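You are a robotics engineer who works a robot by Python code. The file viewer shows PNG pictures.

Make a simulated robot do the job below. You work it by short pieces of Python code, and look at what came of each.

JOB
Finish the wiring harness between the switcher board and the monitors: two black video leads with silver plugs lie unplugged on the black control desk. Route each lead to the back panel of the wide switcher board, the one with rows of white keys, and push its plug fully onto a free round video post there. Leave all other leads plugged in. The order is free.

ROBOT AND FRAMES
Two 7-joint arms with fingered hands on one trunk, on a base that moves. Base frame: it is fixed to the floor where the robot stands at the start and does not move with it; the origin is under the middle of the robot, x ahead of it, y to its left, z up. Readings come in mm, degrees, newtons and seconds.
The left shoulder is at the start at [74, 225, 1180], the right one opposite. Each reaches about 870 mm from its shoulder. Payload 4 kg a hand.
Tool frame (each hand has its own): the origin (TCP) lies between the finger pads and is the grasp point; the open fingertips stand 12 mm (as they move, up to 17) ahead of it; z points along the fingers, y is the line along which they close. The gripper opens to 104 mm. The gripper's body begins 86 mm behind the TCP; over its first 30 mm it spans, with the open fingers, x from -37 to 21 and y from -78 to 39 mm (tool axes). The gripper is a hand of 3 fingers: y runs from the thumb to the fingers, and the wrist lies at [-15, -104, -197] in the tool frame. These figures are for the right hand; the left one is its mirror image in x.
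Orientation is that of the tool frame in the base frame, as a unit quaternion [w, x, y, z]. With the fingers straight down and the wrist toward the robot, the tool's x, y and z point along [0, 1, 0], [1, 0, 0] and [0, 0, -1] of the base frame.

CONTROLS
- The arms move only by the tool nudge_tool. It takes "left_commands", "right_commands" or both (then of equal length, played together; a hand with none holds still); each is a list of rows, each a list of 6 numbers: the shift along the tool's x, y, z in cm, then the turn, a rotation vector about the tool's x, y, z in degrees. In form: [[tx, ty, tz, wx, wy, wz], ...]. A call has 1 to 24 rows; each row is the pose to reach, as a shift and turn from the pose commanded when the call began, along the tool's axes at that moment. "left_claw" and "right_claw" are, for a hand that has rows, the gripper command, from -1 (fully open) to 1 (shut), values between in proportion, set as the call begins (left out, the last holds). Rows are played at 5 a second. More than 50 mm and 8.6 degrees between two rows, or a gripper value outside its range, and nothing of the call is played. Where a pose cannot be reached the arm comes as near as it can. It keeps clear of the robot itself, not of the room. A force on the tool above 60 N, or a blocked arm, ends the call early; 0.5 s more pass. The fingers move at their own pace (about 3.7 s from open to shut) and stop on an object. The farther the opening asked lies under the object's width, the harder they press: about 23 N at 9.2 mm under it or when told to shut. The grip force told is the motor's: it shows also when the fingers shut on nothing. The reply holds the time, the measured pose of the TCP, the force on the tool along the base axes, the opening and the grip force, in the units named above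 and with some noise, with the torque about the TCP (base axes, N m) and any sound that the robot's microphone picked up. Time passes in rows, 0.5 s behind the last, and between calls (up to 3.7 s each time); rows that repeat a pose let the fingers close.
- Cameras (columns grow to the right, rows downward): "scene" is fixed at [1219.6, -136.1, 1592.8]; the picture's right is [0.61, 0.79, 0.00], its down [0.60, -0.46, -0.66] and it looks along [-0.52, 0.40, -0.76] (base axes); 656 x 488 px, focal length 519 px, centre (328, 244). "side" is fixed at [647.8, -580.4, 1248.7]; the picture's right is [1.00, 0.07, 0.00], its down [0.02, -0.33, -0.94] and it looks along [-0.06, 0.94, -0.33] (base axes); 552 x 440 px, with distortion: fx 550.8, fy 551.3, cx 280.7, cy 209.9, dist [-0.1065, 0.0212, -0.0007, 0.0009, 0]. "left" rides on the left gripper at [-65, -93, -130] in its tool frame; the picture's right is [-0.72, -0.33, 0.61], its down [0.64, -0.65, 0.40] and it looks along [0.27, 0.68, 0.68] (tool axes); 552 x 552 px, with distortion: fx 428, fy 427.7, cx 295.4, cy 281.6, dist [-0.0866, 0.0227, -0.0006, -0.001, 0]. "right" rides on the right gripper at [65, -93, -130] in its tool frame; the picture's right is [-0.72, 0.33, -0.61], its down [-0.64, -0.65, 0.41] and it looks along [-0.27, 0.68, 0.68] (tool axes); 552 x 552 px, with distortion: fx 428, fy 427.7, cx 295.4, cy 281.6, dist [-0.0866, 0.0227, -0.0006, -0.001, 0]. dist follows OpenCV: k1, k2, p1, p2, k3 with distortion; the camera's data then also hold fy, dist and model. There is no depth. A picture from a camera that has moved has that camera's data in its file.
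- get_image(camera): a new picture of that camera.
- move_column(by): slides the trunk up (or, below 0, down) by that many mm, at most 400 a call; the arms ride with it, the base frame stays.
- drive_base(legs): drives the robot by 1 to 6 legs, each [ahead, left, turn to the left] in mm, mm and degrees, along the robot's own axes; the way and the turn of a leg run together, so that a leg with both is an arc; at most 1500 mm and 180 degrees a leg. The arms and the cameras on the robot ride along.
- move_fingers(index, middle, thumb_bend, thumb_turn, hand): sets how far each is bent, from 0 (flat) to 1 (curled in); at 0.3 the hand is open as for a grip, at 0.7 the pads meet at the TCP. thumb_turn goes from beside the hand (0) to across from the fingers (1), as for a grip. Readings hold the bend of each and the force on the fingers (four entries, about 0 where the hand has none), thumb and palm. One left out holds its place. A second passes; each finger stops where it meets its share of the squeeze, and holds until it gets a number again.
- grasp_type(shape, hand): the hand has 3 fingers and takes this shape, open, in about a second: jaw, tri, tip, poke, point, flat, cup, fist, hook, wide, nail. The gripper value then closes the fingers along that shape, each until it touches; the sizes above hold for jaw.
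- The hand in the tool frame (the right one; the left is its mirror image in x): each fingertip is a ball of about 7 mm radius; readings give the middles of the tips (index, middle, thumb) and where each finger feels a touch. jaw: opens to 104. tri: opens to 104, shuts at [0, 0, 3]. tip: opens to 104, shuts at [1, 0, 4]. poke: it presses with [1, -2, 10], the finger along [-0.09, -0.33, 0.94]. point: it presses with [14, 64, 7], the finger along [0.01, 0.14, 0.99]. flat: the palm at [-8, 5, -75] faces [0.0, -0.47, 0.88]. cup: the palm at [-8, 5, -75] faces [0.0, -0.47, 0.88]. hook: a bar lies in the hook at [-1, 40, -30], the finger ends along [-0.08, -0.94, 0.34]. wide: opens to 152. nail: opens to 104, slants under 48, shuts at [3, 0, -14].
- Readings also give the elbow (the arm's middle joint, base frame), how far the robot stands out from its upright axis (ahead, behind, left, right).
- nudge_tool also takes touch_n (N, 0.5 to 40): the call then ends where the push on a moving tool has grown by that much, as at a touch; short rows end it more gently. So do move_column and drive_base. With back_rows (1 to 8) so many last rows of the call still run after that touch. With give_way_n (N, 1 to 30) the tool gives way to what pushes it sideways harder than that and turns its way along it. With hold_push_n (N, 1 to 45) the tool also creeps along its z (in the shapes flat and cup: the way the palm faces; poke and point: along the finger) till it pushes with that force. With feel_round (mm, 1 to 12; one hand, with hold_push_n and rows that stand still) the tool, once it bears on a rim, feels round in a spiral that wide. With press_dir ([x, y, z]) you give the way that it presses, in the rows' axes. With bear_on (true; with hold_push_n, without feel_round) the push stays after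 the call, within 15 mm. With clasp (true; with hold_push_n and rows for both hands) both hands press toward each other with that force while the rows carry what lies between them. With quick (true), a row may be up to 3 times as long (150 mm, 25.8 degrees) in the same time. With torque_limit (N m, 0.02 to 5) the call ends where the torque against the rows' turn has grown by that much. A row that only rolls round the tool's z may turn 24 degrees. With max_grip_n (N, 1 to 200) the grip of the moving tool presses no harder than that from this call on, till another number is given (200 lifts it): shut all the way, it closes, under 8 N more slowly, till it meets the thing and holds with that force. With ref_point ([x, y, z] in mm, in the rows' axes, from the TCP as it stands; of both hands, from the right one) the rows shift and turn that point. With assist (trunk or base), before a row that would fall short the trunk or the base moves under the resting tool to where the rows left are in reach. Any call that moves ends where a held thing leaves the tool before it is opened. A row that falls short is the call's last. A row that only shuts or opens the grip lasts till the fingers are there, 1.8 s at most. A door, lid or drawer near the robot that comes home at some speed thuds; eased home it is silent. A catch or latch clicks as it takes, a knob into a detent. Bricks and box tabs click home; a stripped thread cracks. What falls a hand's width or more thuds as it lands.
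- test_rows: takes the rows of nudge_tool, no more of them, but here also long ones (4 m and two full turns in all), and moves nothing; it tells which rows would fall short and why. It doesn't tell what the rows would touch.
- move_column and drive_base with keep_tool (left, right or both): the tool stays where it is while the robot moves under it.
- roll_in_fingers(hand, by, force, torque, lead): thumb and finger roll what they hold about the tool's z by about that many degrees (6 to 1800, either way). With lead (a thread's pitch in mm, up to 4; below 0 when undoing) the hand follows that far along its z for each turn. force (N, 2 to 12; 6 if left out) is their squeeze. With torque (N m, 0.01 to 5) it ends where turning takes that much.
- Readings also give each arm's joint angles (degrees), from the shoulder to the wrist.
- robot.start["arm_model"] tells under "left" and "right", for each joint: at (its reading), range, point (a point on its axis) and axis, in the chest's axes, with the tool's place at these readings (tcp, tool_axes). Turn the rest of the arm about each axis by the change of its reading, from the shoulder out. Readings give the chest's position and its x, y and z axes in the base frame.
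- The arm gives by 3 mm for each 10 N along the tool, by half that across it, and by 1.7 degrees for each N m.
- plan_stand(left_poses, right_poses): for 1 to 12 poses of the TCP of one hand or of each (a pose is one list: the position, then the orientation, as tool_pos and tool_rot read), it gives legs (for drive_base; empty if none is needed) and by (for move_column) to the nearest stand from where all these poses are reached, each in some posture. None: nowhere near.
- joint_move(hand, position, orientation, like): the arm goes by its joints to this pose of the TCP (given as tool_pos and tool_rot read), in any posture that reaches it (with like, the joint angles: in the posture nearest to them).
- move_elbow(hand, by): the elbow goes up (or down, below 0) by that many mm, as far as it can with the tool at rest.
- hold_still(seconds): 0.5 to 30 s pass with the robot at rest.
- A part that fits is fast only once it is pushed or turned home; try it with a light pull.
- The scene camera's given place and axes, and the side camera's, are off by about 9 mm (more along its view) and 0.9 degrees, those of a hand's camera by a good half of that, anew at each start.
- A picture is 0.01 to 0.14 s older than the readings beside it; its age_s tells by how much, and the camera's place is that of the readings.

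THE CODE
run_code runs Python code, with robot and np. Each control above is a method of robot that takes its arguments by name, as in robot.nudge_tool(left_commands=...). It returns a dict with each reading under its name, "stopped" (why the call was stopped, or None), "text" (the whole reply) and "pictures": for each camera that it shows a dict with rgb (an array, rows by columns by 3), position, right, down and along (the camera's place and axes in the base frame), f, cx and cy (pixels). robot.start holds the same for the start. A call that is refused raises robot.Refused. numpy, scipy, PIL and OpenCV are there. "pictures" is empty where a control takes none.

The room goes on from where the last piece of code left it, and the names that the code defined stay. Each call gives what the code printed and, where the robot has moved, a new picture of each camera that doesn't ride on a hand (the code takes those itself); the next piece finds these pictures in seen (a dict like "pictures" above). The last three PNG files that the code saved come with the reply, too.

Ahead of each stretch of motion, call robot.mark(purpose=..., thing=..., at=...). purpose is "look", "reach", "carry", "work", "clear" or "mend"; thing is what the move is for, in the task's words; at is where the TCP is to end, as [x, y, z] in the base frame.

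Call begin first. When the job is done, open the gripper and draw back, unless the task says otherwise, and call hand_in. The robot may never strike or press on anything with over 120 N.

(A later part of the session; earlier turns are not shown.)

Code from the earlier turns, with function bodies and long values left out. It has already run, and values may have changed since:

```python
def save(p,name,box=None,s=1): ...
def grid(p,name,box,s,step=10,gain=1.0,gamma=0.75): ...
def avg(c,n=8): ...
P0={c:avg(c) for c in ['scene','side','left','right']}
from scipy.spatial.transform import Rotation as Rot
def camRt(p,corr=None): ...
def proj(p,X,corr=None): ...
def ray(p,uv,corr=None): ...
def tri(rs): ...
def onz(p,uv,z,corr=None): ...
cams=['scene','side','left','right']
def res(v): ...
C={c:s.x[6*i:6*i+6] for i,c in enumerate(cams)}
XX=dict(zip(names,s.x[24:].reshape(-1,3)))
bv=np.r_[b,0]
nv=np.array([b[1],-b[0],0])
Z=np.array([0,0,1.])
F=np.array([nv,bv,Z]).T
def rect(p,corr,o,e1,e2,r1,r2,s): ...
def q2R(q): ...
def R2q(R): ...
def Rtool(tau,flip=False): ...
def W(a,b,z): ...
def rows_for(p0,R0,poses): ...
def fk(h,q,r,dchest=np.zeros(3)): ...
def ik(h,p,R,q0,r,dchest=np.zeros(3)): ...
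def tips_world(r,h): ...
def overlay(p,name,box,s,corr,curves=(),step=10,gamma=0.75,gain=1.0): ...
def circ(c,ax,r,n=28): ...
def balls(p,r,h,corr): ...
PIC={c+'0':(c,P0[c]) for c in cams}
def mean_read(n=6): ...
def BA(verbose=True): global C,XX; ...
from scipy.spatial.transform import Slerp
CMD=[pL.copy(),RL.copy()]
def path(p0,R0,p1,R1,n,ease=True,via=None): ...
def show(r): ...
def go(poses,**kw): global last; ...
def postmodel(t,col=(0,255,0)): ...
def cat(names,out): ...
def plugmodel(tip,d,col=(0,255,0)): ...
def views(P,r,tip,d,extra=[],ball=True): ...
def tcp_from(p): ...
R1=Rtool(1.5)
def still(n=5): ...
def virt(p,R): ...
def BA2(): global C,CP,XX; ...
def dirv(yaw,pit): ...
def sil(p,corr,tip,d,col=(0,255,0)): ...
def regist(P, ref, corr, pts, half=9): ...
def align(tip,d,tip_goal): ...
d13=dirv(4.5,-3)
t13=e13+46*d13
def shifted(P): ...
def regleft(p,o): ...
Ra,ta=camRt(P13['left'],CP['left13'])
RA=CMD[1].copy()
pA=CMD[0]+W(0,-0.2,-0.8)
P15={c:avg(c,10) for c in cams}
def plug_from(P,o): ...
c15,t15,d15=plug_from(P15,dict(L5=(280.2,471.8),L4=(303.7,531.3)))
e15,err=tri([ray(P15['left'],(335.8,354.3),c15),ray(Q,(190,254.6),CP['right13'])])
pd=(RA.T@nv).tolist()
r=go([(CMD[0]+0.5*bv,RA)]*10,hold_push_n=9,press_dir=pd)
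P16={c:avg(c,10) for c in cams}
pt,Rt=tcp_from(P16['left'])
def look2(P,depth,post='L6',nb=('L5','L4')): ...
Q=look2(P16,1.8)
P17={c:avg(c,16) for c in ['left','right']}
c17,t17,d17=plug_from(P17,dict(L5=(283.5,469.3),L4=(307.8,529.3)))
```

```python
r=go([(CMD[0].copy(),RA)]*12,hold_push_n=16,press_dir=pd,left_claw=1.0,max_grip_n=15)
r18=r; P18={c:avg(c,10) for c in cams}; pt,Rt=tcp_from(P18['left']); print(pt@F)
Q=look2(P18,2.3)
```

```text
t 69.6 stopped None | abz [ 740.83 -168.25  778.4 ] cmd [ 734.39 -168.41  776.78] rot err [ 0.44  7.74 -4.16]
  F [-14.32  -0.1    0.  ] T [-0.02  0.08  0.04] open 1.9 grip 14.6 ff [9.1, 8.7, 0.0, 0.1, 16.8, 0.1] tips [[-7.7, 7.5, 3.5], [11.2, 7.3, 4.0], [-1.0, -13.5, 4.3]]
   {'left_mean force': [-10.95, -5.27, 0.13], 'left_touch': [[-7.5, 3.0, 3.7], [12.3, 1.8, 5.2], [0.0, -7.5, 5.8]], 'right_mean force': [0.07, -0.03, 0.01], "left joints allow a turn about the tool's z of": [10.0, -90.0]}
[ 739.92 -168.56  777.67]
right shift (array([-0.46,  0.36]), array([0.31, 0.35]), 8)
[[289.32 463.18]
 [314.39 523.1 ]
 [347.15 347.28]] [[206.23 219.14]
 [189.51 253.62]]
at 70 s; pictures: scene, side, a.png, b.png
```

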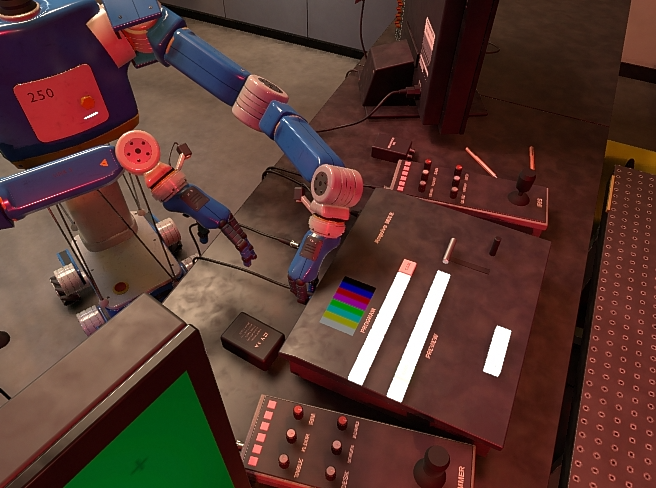

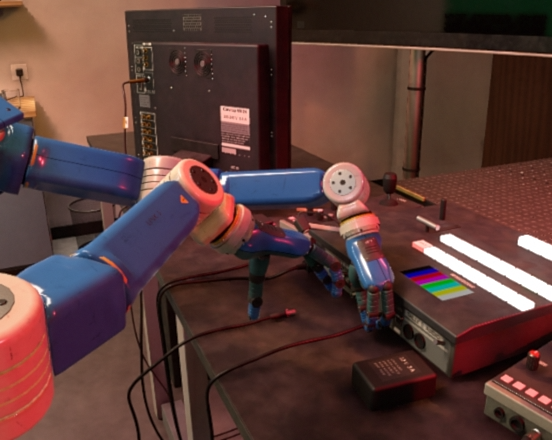

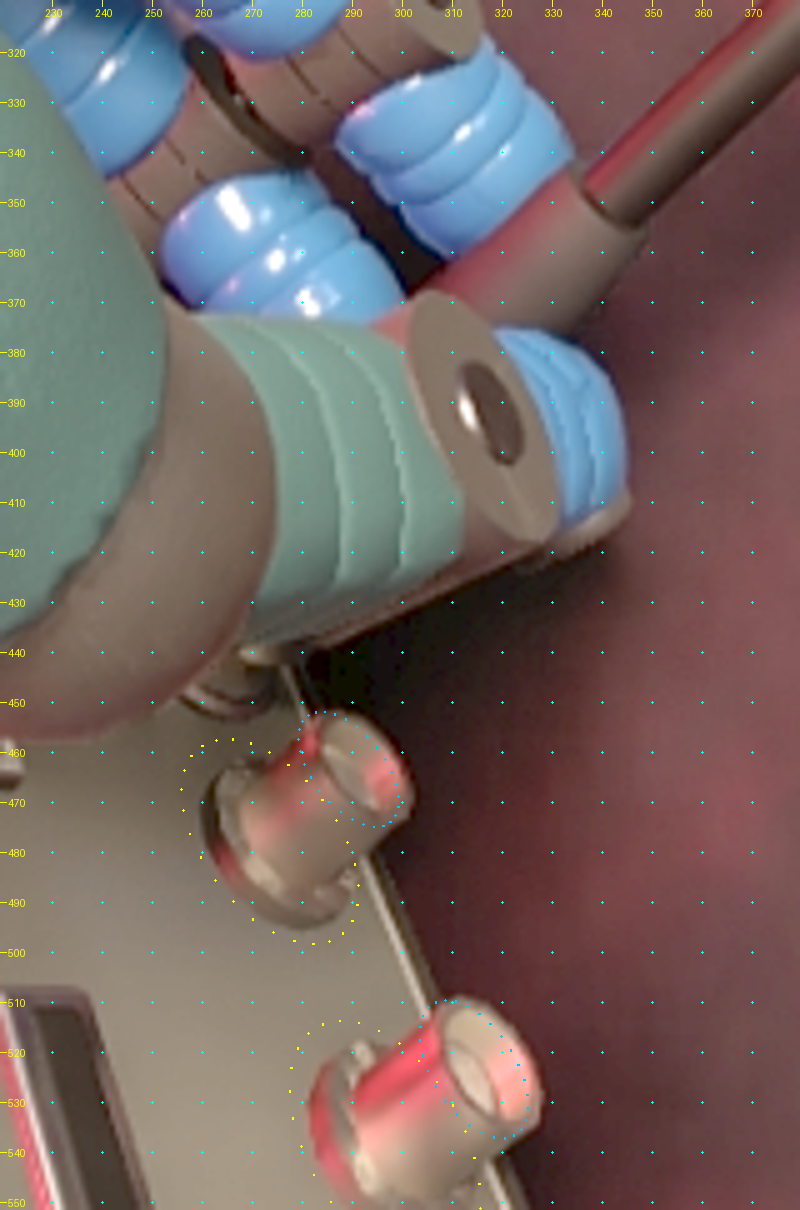

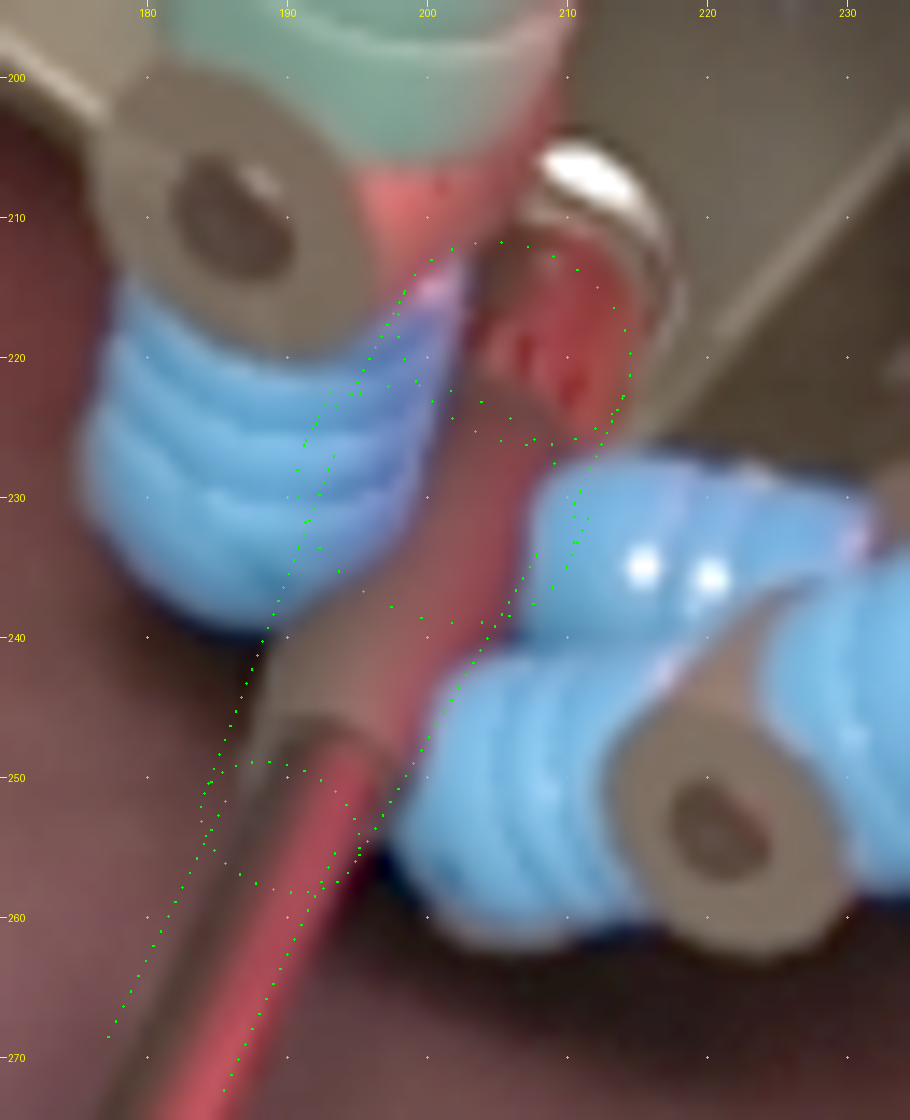

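```python
r=go([(CMD[0]+1.0*bv,RA)]*16,hold_push_n=23,press_dir=pd,left_claw=1.0,max_grip_n=19)
print([l for l in r['text'].split('\n') if 'sound' in l or 'click' in l])
r19=r; P19={c:avg(c,10) for c in cams}; pt,Rt=tcp_from(P19['left']); print(pt@F)
Q=look2(P19,7)
print('switcher shift',regist(P19['scene'],P0['scene'],None,[(497,350),(432,345),(450,250),(408,266)],14))
```

```text
t 73.1 stopped None | abz [ 756.08 -168.53  783.8 ] cmd [ 734.39 -167.41  776.78] rot err [ 0.47  6.93 -5.2 ]
  F [-22.17   2.6    5.4 ] T [-0.   -0.5  -0.44] open 1.8 grip 4.8 ff [0.1, 16.1, 0.1, 0.1, 11.3, 0.1] tips [[-5.6, 5.8, 3.7], [11.4, 4.9, 4.2], [-5.7, -5.4, 2.4]]
   {'left_mean force': [-13.44, -8.31, 2.67], 'left_touch': [None, [17.5, 34.4, -38.4], [-2.6, -5.7, 9.1]], 'right_mean force': [0.05, 0.02, 0.06], "left joints allow a turn about the tool's z of": [0.0, -100.0], 'heard': 'snap'}
[]
[ 755.95 -168.88  782.42]
right shift (array([-0.74,  1.13]), array([0.75, 0.76]), 7)
[[328.4  438.45]
 [358.74 495.99]
 [375.04 328.53]] [[207.46 216.79]
 [191.1  250.49]]
switcher shift (array([0.05, 0.02]), array([0.05, 0.1 ]), 4)
at 73 s; pictures: scene, side, a.png, b.png
```

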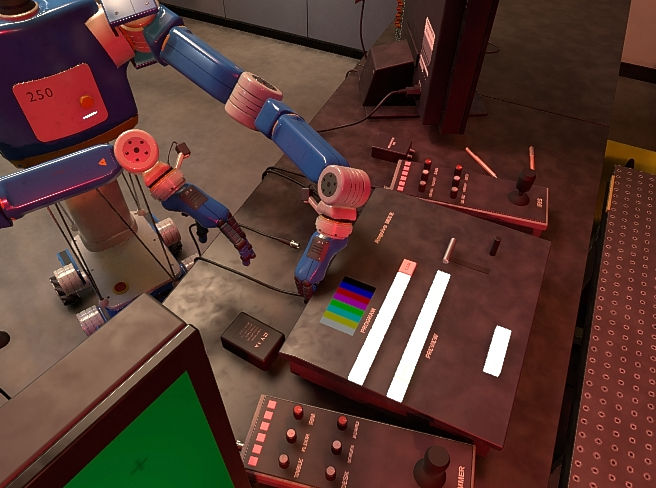

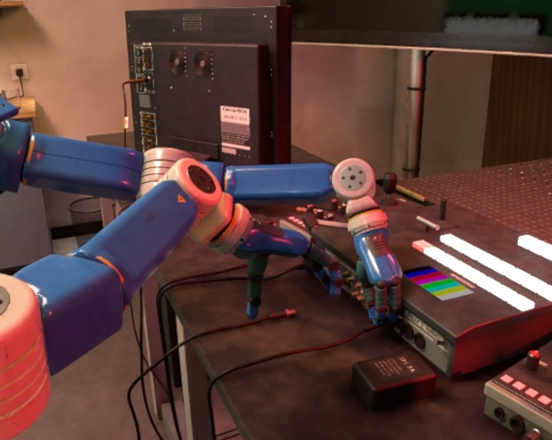

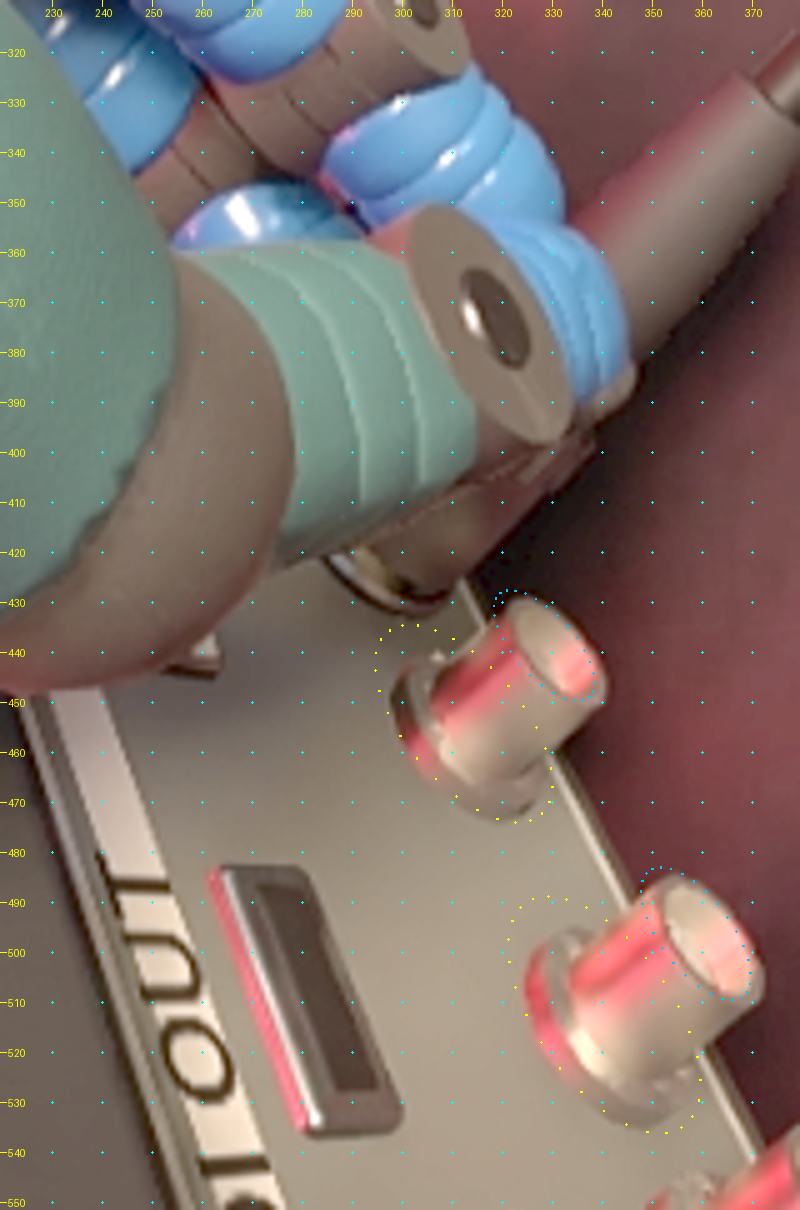

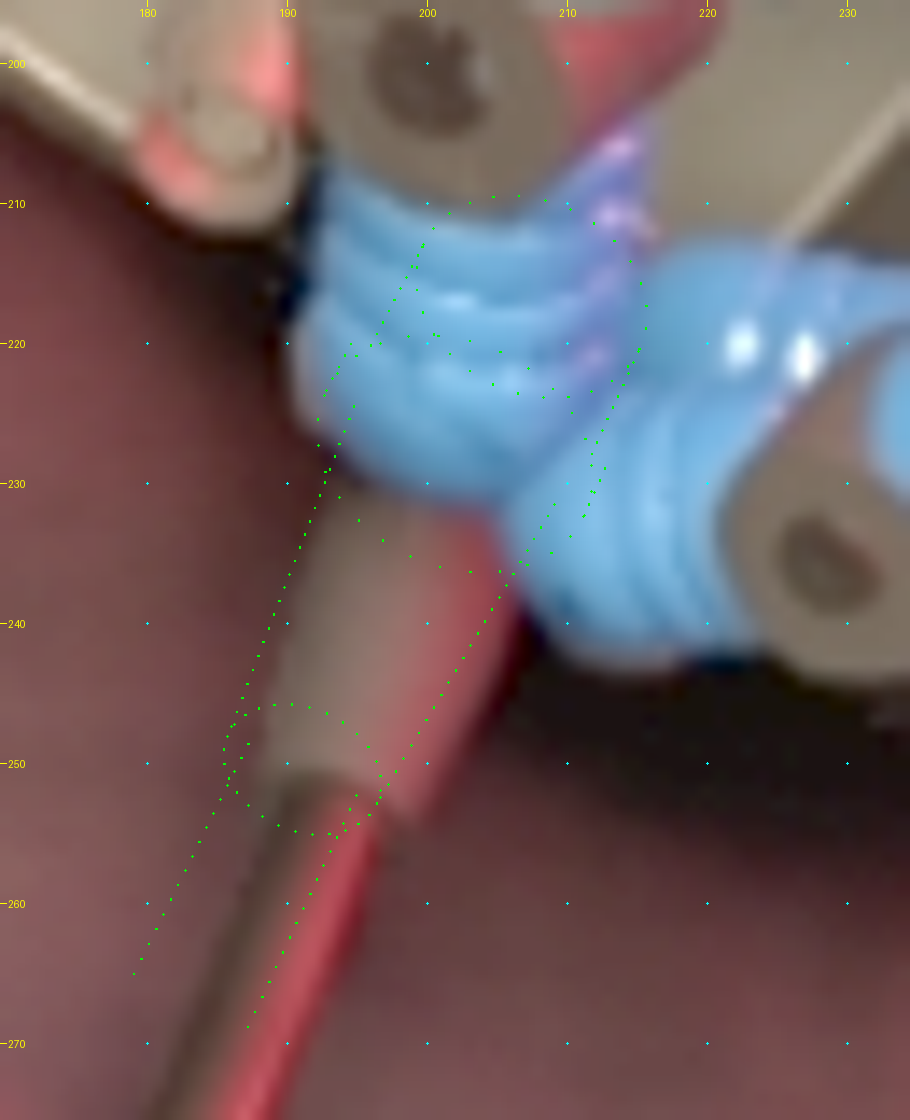

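```python
robot.mark(purpose='mend',thing='first plug, easing the fingers off it',at=W(742,-167,782).tolist())
CMD[0]=W(764,-167.4,776.8)
r=go(path(CMD[0],RA,W(742,-167.4,781),RA,8,via=W(755,-167.4,785)),left_claw=0.57)
r20=r; P20={c:avg(c,10) for c in cams}; pt,Rt=tcp_from(P20['left']); print(pt@F)
Q=look2(P20,8)
```

```text
t 76.9 stopped None | abz [ 742.37 -166.    782.6 ] cmd [ 742.  -167.4  781. ] rot err [ 0.17  7.46 -4.53]
  F [ 0.76 -0.06  0.5 ] T [ 0.    0.01 -0.02] open 22.5 grip 0.1 ff [0.1, 0.0, 0.0, 0.0, 0.0, 0.1] tips [[-5.2, 18.1, 3.8], [10.6, 17.9, 3.5], [0.1, -20.4, 2.6]]
   {"left joints allow a turn about the tool's z of": [10.0, -90.0]}
[ 742.27 -167.5   781.58]
right shift (array([0.08, 0.19]), array([0.13, 0.15]), 8)
[[299.74 457.83]
 [325.45 516.05]
 [345.82 353.75]] [[208.61 215.2 ]
 [192.32 248.74]]
at 77 s; pictures: scene, side, a.png, b.png
```

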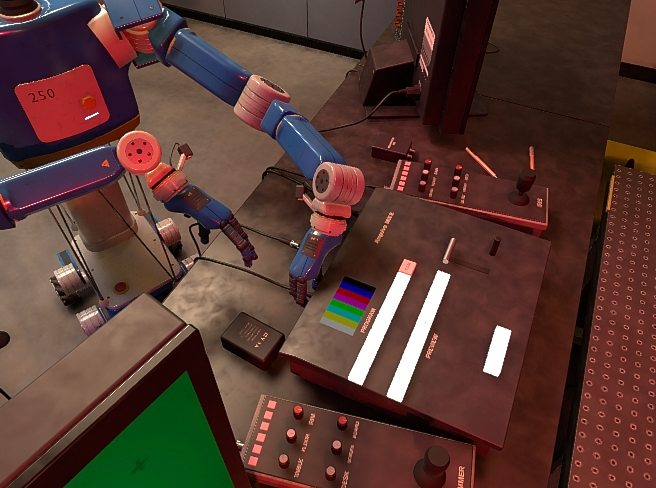

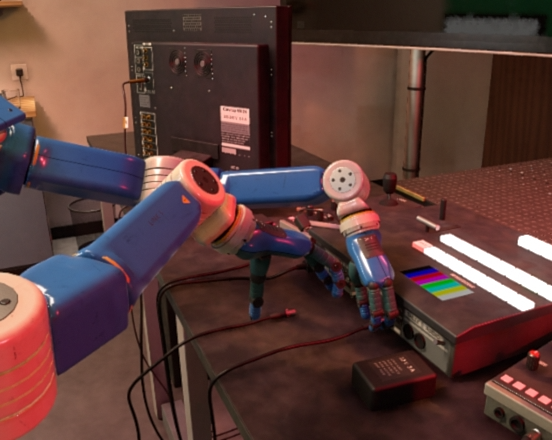

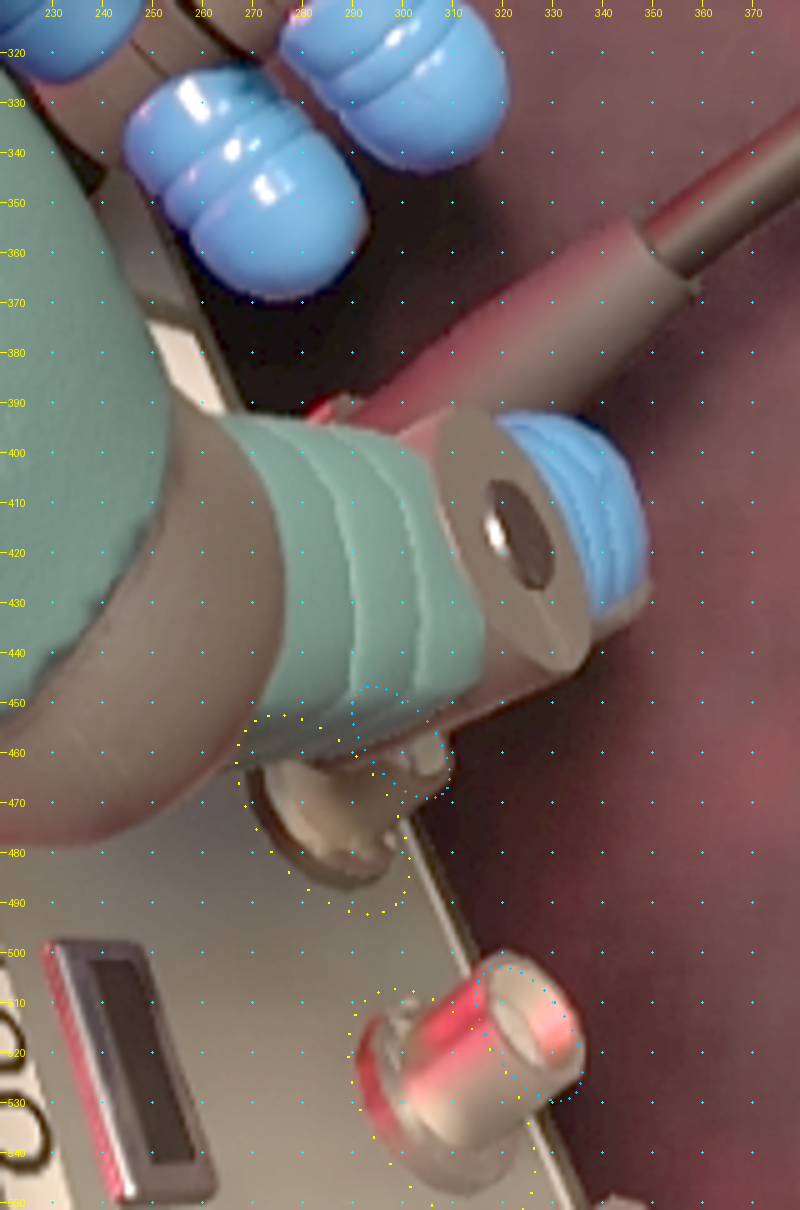

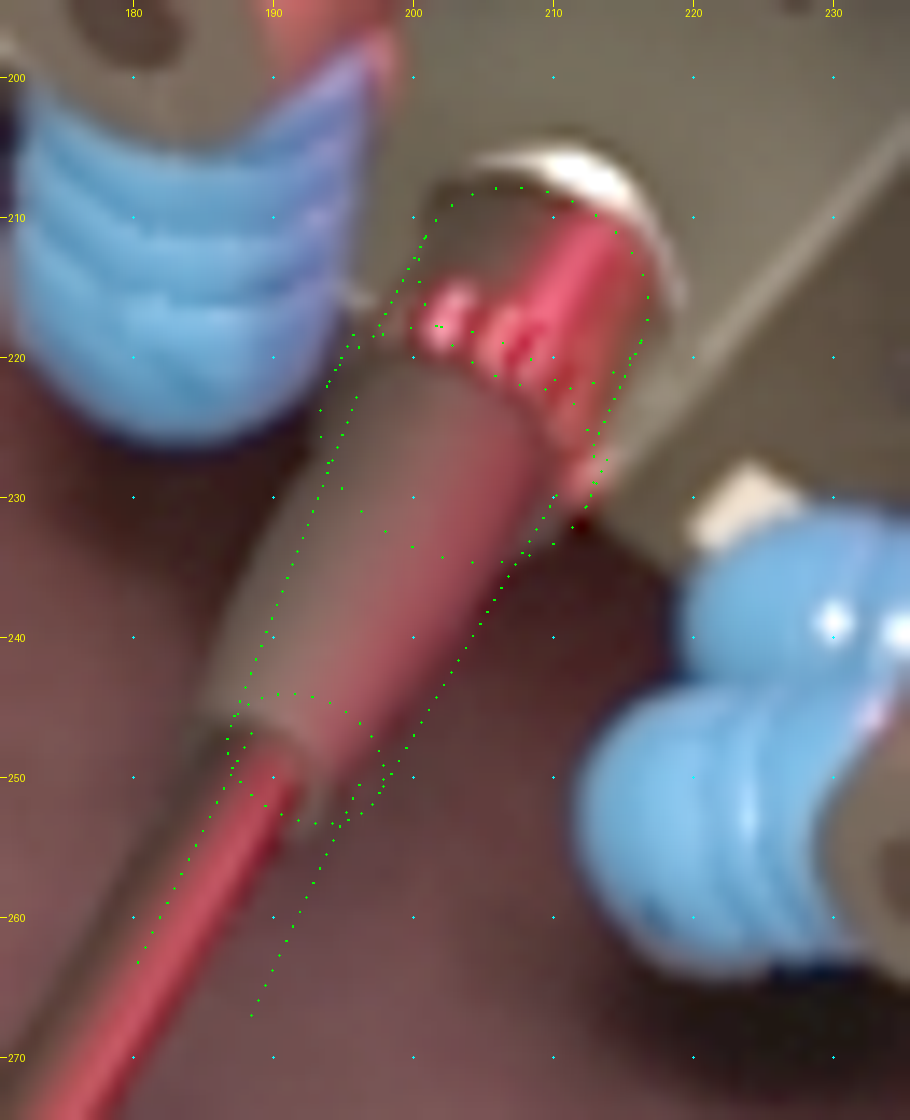

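```python
robot.mark(purpose='work',thing='first plug, light pull to check that it holds',at=W(740,-166,775).tolist())
r=go(path(CMD[0],RA,W(742,-166.6,773.6),Rtool(3),4)+[(W(742,-166.6,773.6),Rtool(3))]*6,left_claw=1.0,max_grip_n=7)
R3=Rtool(3)
P21={c:avg(c,6) for c in ['left','right']}
grid(P21['right'],'c1.png',(170,195,235,275),9,10,1.4,0.6)
if r['left_finger forces'][4]>4:
    p=CMD[0].copy()
    r=go([(p-nv*0.8*i,R3) for i in range(1,5)]+[(p-nv*3.2,R3)]*3)
P22={c:avg(c,6) for c in ['left','right']}
grid(P22['right'],'c2.png',(170,195,235,275),9,10,1.4,0.6)
cat(['c1.png','c2.png'],'b.png')
grid(P21['left'],'c1.png',(230,320,380,500),4,10,1.4,0.6);grid(P22['left'],'c2.png',(230,320,380,500),4,10,1.4,0.6)
cat(['c1.png','c2.png'],'a.png')
```

```text
t 79.0 stopped None | abz [ 743.57 -166.3   776.3 ] cmd [ 742.  -166.6  773.6] rot err [-0.32  8.89  0.12]
  F [-0.48 -1.33  3.  ] T [-0.04  0.01 -0.04] open 3.8 grip 5.0 ff [2.2, 4.0, 0.1, 0.0, 4.9, 0.0] tips [[-5.8, 6.3, 4.5], [11.0, 9.0, 3.5], [0.9, -10.8, 2.1]]
   {'left_mean force': [0.36, -1.03, 3.47], 'left_touch': [[-4.9, 2.0, 6.7], [10.9, 4.1, 5.3], [1.0, -5.9, 5.8]], 'right_mean force': [0.15, -0.09, 0.01], "left joints allow a turn about the tool's z of": [10.0, -90.0]}
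t 80.5 stopped None | abz [ 740.27 -165.91  776.7 ] cmd [ 738.8 -166.6  773.6] rot err [-0.46  8.8   0.11]
  F [ 3.71 -1.75  2.9 ] T [ 0.   -0.04 -0.01] open 3.9 grip 4.9 ff [1.7, 3.6, 0.0, 0.0, 3.8, 0.0] tips [[-5.6, 6.0, 3.1], [11.0, 9.0, 3.5], [1.7, -10.1, 3.1]]
   {'left_mean force': [3.41, 0.44, 3.18], 'left_touch': [[-5.1, 2.3, 6.7], [10.6, 4.2, 5.5], [2.6, -5.3, 6.4]], 'right_mean force': [0.19, -0.27, -0.54], "left joints allow a turn about the tool's z of": [20.0, -90.0]}
at 81 s; pictures: scene, side, b.png, a.png
```

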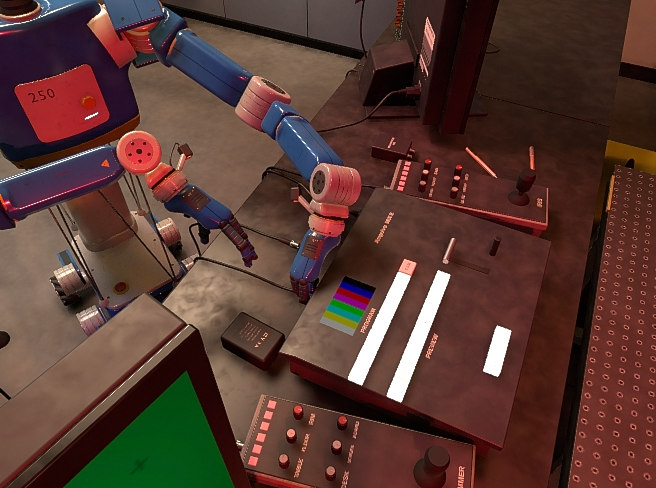

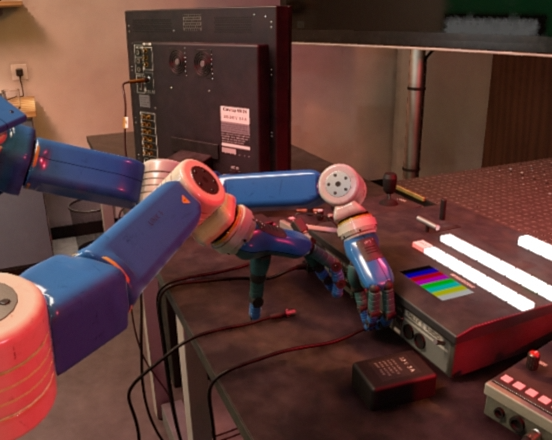

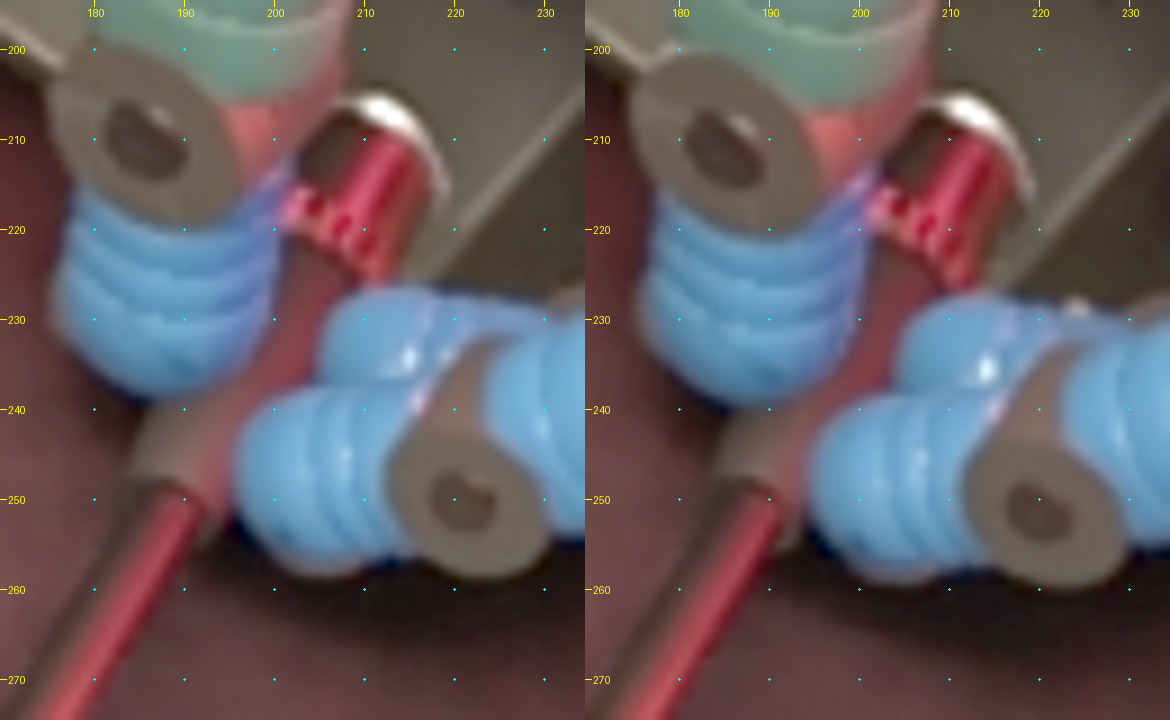

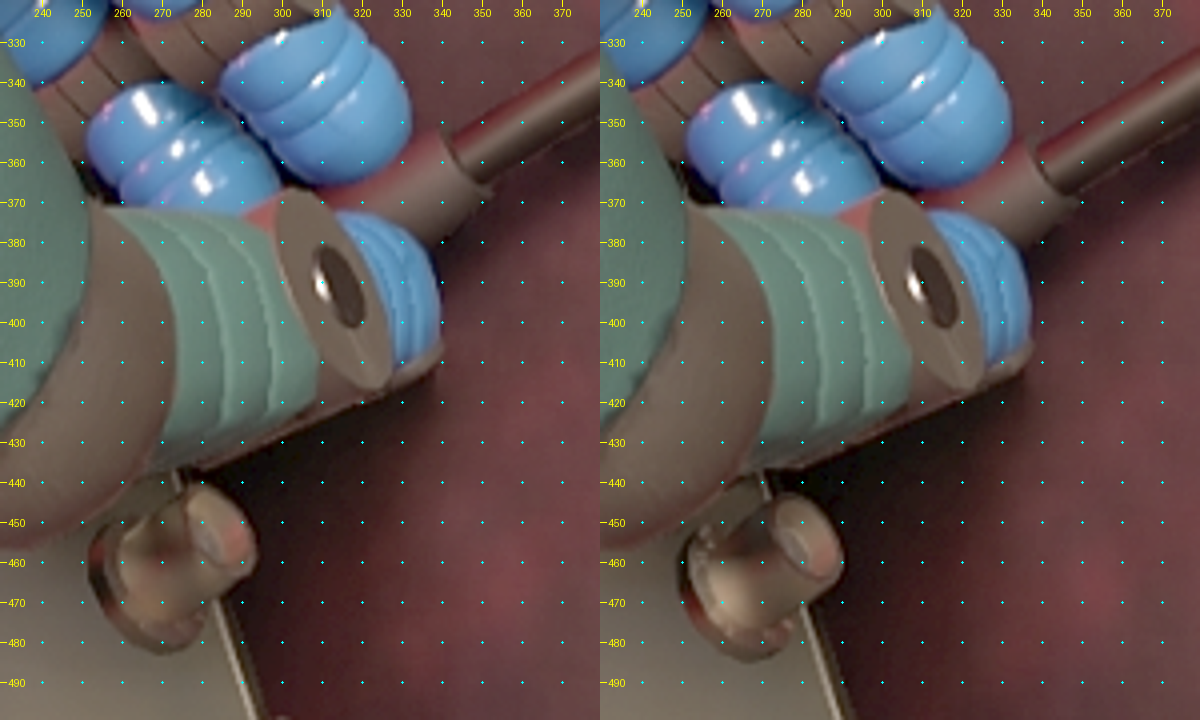

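```python
robot.mark(purpose='reach',thing='plug of the second black video lead',at=W(624.7,-54.3,762).tolist())
p=CMD[0].copy()
def bez(ps,R0,R1_,n):
    from math import comb
    sl=Slerp([0,1],Rot.from_matrix([R0,R1_])); k=len(ps)-1; out=[]
    for i in range(1,n+1):
        t=i/n; t=min(3*t*t-2*t**3,1)
        out.append((sum(comb(k,j)*t**j*(1-t)**(k-j)*ps[j] for j in range(k+1)),sl(t).as_matrix()))
    return out
RB=Rot.from_euler('z',1.0,degrees=True).as_matrix()@R1
poses=[(p+nv*1,R3),(p+nv*1.5,R3),(p+nv*1.5+Z,R3)]+bez([p+nv*1.5+Z,W(728,-166,830),W(700,-80,830),W(626,-55,825),W(626,-55,766)],R3,RB,18)
r=go(poses,left_claw=0.57)
r23=r; P23={c:avg(c,6) for c in cams}; pt,Rt=tcp_from(P23['left']); print(pt@F)
dB=(XX['Btip']-XX['Bboot']); dB/=np.linalg.norm(dB)
overlay(P23['left'],'a.png',(240,290,400,450),6.5,C['left'],sil(P23['left'],C['left'],XX['Bboot']+46*dB,dB),10,0.6,1.3)
Q=shifted(P23)
overlay(Q,'b.png',(170,195,235,275),12,CP['right13'],sil(Q,CP['right13'],XX['L6']+8*nv,nv),10,0.6,1.3)
print(proj(Q,np.array([XX['U6']-k*nv for k in (0,8,54)]),CP['right13']))
```

```text
t 85.1 stopped None | abz [626.21 -54.26 766.3 ] cmd [626. -55. 766.] rot err [ 0.13 10.53  0.87]
  F [0.74 0.97 0.5 ] T [-0.   -0.02 -0.01] open 23.9 grip 0.0 ff [0.0, 0.1, 0.0, 0.0, 0.1, 0.1] tips [[-6.3, 18.2, 4.1], [10.9, 19.9, 4.1], [0.5, -19.5, 3.2]]
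   {"left joints allow a turn about the tool's z of": [150.0, -140.0]}
[625.67 -53.66 766.25]
right shift (array([0.23, 0.18]), array([0.14, 0.08]), 7)
[[ 86.6   97.65]
 [ 80.85 101.42]
 [ 42.46 126.83]]
at 85 s; pictures: scene, side, a.png, b.png
```

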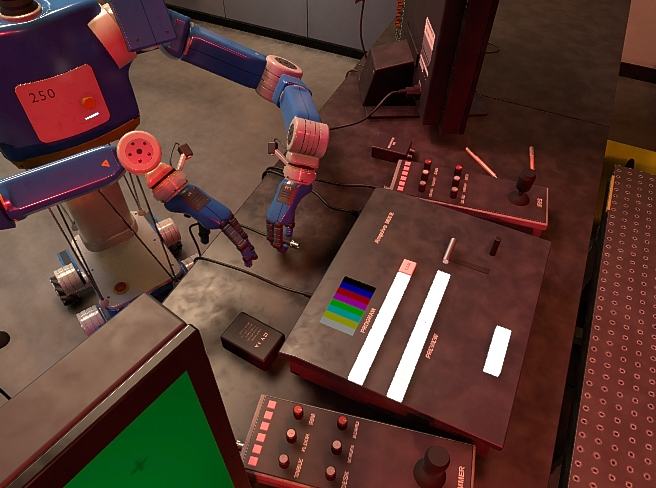

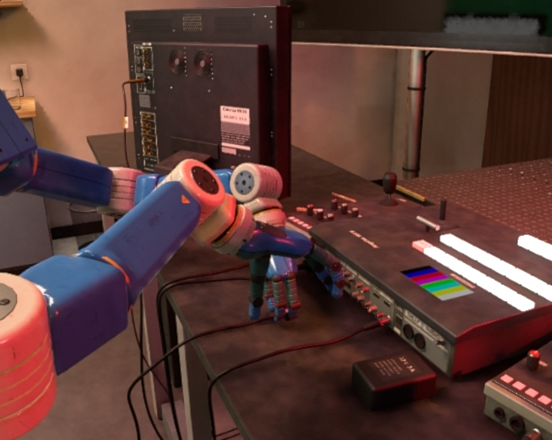

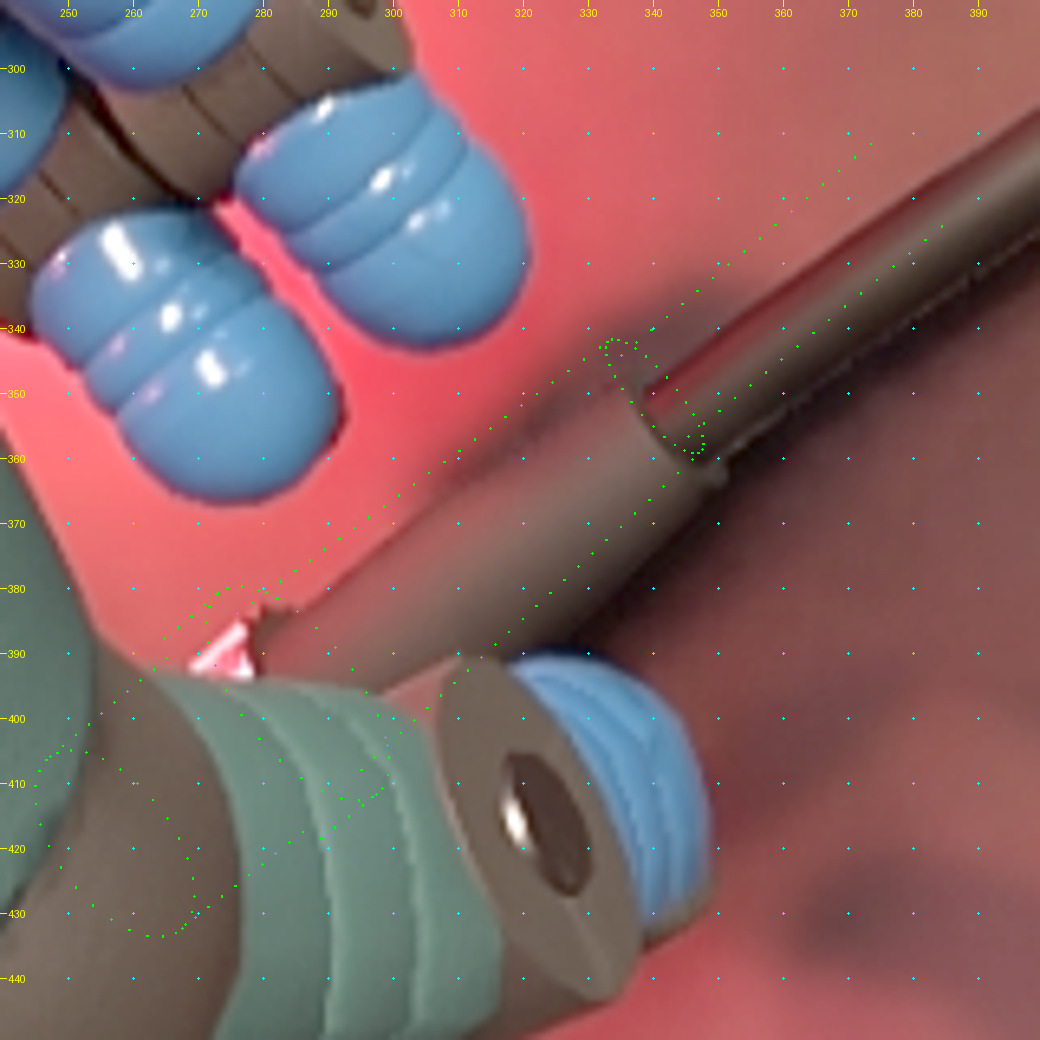

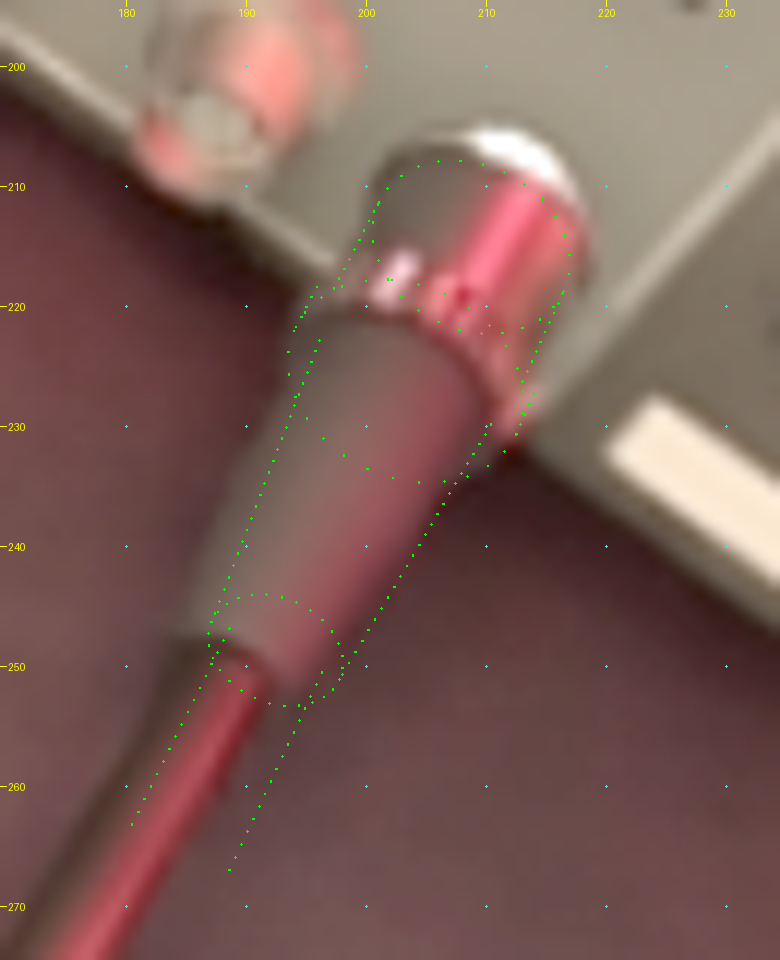

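```python
r=go(path(CMD[0],RB,W(625.3,-54.8,758.0),RB,5))
if 1.5<r['left_force'][2]<10:
    r=go([(CMD[0].copy(),RB)]*7,left_claw=1.0,max_grip_n=6)
r24=r; P24={c:avg(c,6) for c in cams}; pt,Rt=tcp_from(P24['left']); print(pt@F)
grid(P24['left'],'a.png',(220,290,400,490),5,10,1.5,0.6)
grid(P24['scene'],'b.png',(260,215,320,265),14,10,1.2,0.6)
```

```text
t 86.5 stopped None | abz [624.85 -54.68 760.9 ] cmd [625.3 -54.8 758. ] rot err [ 0.05 10.19  0.89]
  F [0.32 0.17 4.9 ] T [0.   0.02 0.  ] open 23.9 grip 0.1 ff [3.2, 0.0, 0.0, 0.1, 1.9, 0.1] tips [[-6.3, 18.2, 4.1], [10.9, 19.9, 4.1], [0.5, -19.5, 3.2]]
   {'left_touch': [[-10.1, 17.7, 12.0], None, [-2.8, -21.9, 12.4]], "left joints allow a turn about the tool's z of": [150.0, -140.0]}
t 88.9 stopped None | abz [624.89 -55.04 761.  ] cmd [625.3 -54.8 758. ] rot err [-0.26 10.39  0.86]
  F [-0.58 -0.03  4.5 ] T [-0.02  0.03 -0.02] open 7.0 grip 6.4 ff [6.4, 2.3, 0.0, 0.1, 6.4, 0.0] tips [[-6.1, 8.4, 4.5], [11.6, 10.3, 3.9], [-0.1, -13.5, 2.9]]
   {'left_mean force': [0.37, -0.58, 4.74], 'left_touch': [[-7.6, 6.0, 8.5], [11.1, 3.7, 4.3], [-0.6, -9.0, 4.7]], 'right_mean force': [-0.07, 0.03, 0.05], "left joints allow a turn about the tool's z of": [150.0, -140.0]}
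[626.08 -55.15 762.29]
at 89 s; pictures: scene, side, a.png, b.png
```

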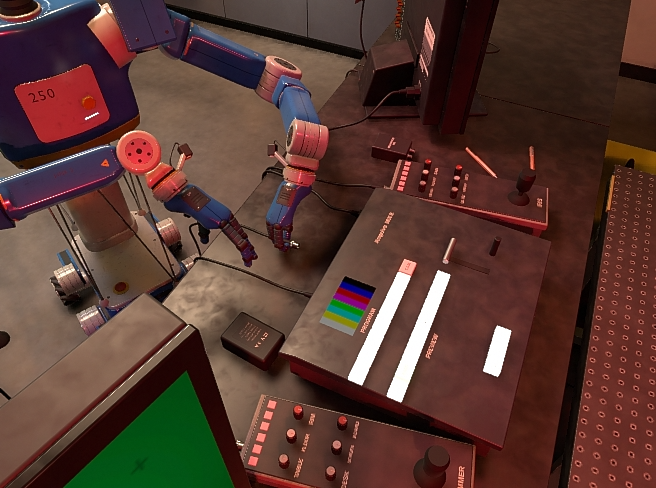

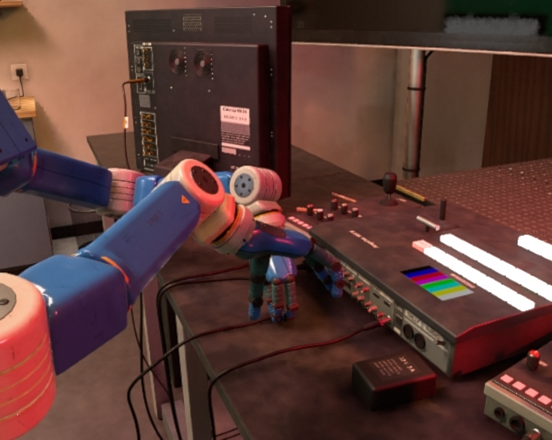

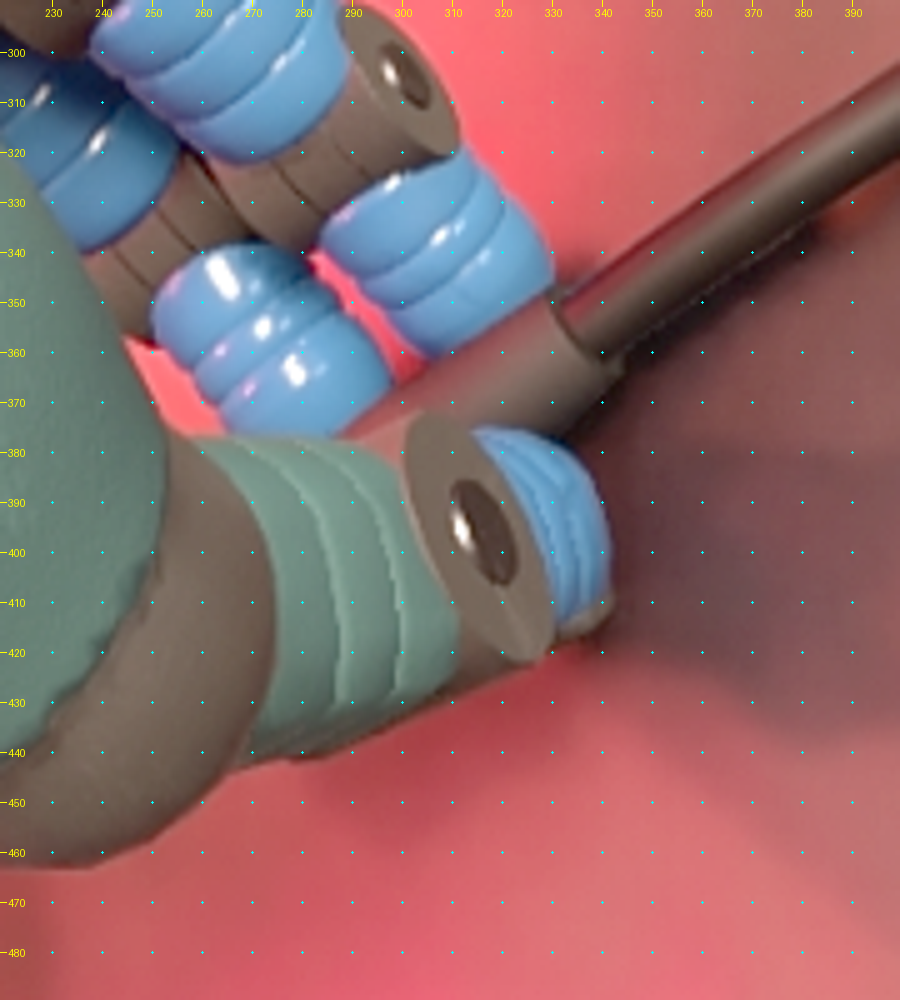

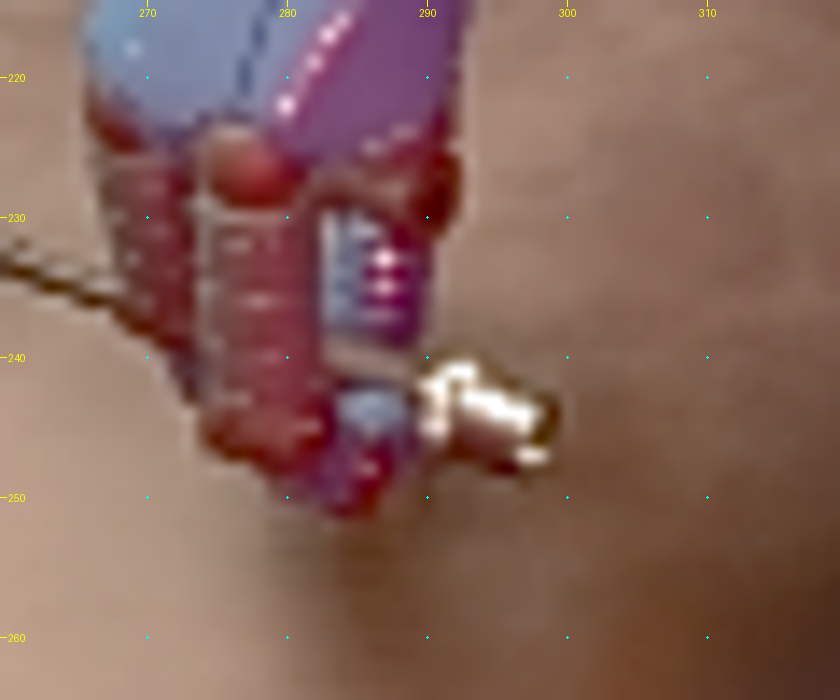

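```python
robot.mark(purpose='carry',thing='second black video lead, to a free round video post',at=W(721,-52,802).tolist())
poses=[(CMD[0]+1.5*Z,RB)]+bez([CMD[0]+3*Z,W(627,-54.8,790),W(670,-53,801),W(721,-52.8,801)],RB,R1,16)
r=go(poses,left_claw=1.0,max_grip_n=9)
r25=r; P25={c:avg(c,10) for c in cams}; pt,Rt=tcp_from(P25['left']); print(pt@F)
Q25=shifted(P25); t=XX['U6']-12.5*nv
overlay(P25['left'],'a.png',(190,300,390,552),4.7,C['left'],sil(P25['left'],C['left'],t,nv)+sum([postmodel(XX[k],(0,200,255))[:1] for k in ['U6','U5','U4','L1']],[]),10,0.55,1.5)
overlay(Q25,'b.png',(20,70,115,150),12,CP['right13'],sil(Q25,CP['right13'],t,nv),10,0.6,1.5)
u=proj(P25['scene'],t,C['scene']).astype(int)
overlay(P25['scene'],'c.png',(u[0]-35,u[1]-25,u[0]+15,u[1]+15),16,C['scene'],sil(P25['scene'],C['scene'],t,nv),10,0.6,1.2)
print(proj(P25['left'],np.array([XX['U6'],XX['U5'],XX['U4'],t-46*nv]),C['left']),proj(Q25,np.array([t,t-46*nv]),CP['right13']))
```

```text
t 92.7 stopped None | abz [722.27 -51.84 802.9 ] cmd [721.  -52.8 801. ] rot err [-0.15 10.61  0.36]
  F [ 0.32  0.39 -0.7 ] T [-0.01 -0.03  0.02] open 5.0 grip 8.9 ff [4.4, 2.9, 0.1, 0.1, 7.5, 0.1] tips [[-4.4, 8.2, 4.0], [11.2, 9.2, 4.2], [-0.3, -12.6, 3.2]]
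   {'left_touch': [[-4.7, 3.0, 5.0], [10.2, 3.6, 5.0], [0.7, -7.5, 3.6]], "left joints allow a turn about the tool's z of": [50.0, -200.0]}
[720.91 -54.13 802.11]
right shift (array([ 0.21, -0.  ]), array([0.07, 0.03]), 2)
[[235.29 443.97]
 [246.77 487.74]
 [260.11 538.35]
 [340.51 360.04]] [[ 77.48 103.43]
 [ 38.11 129.54]]
at 93 s; pictures: scene, side, a.png, b.png, c.png
```

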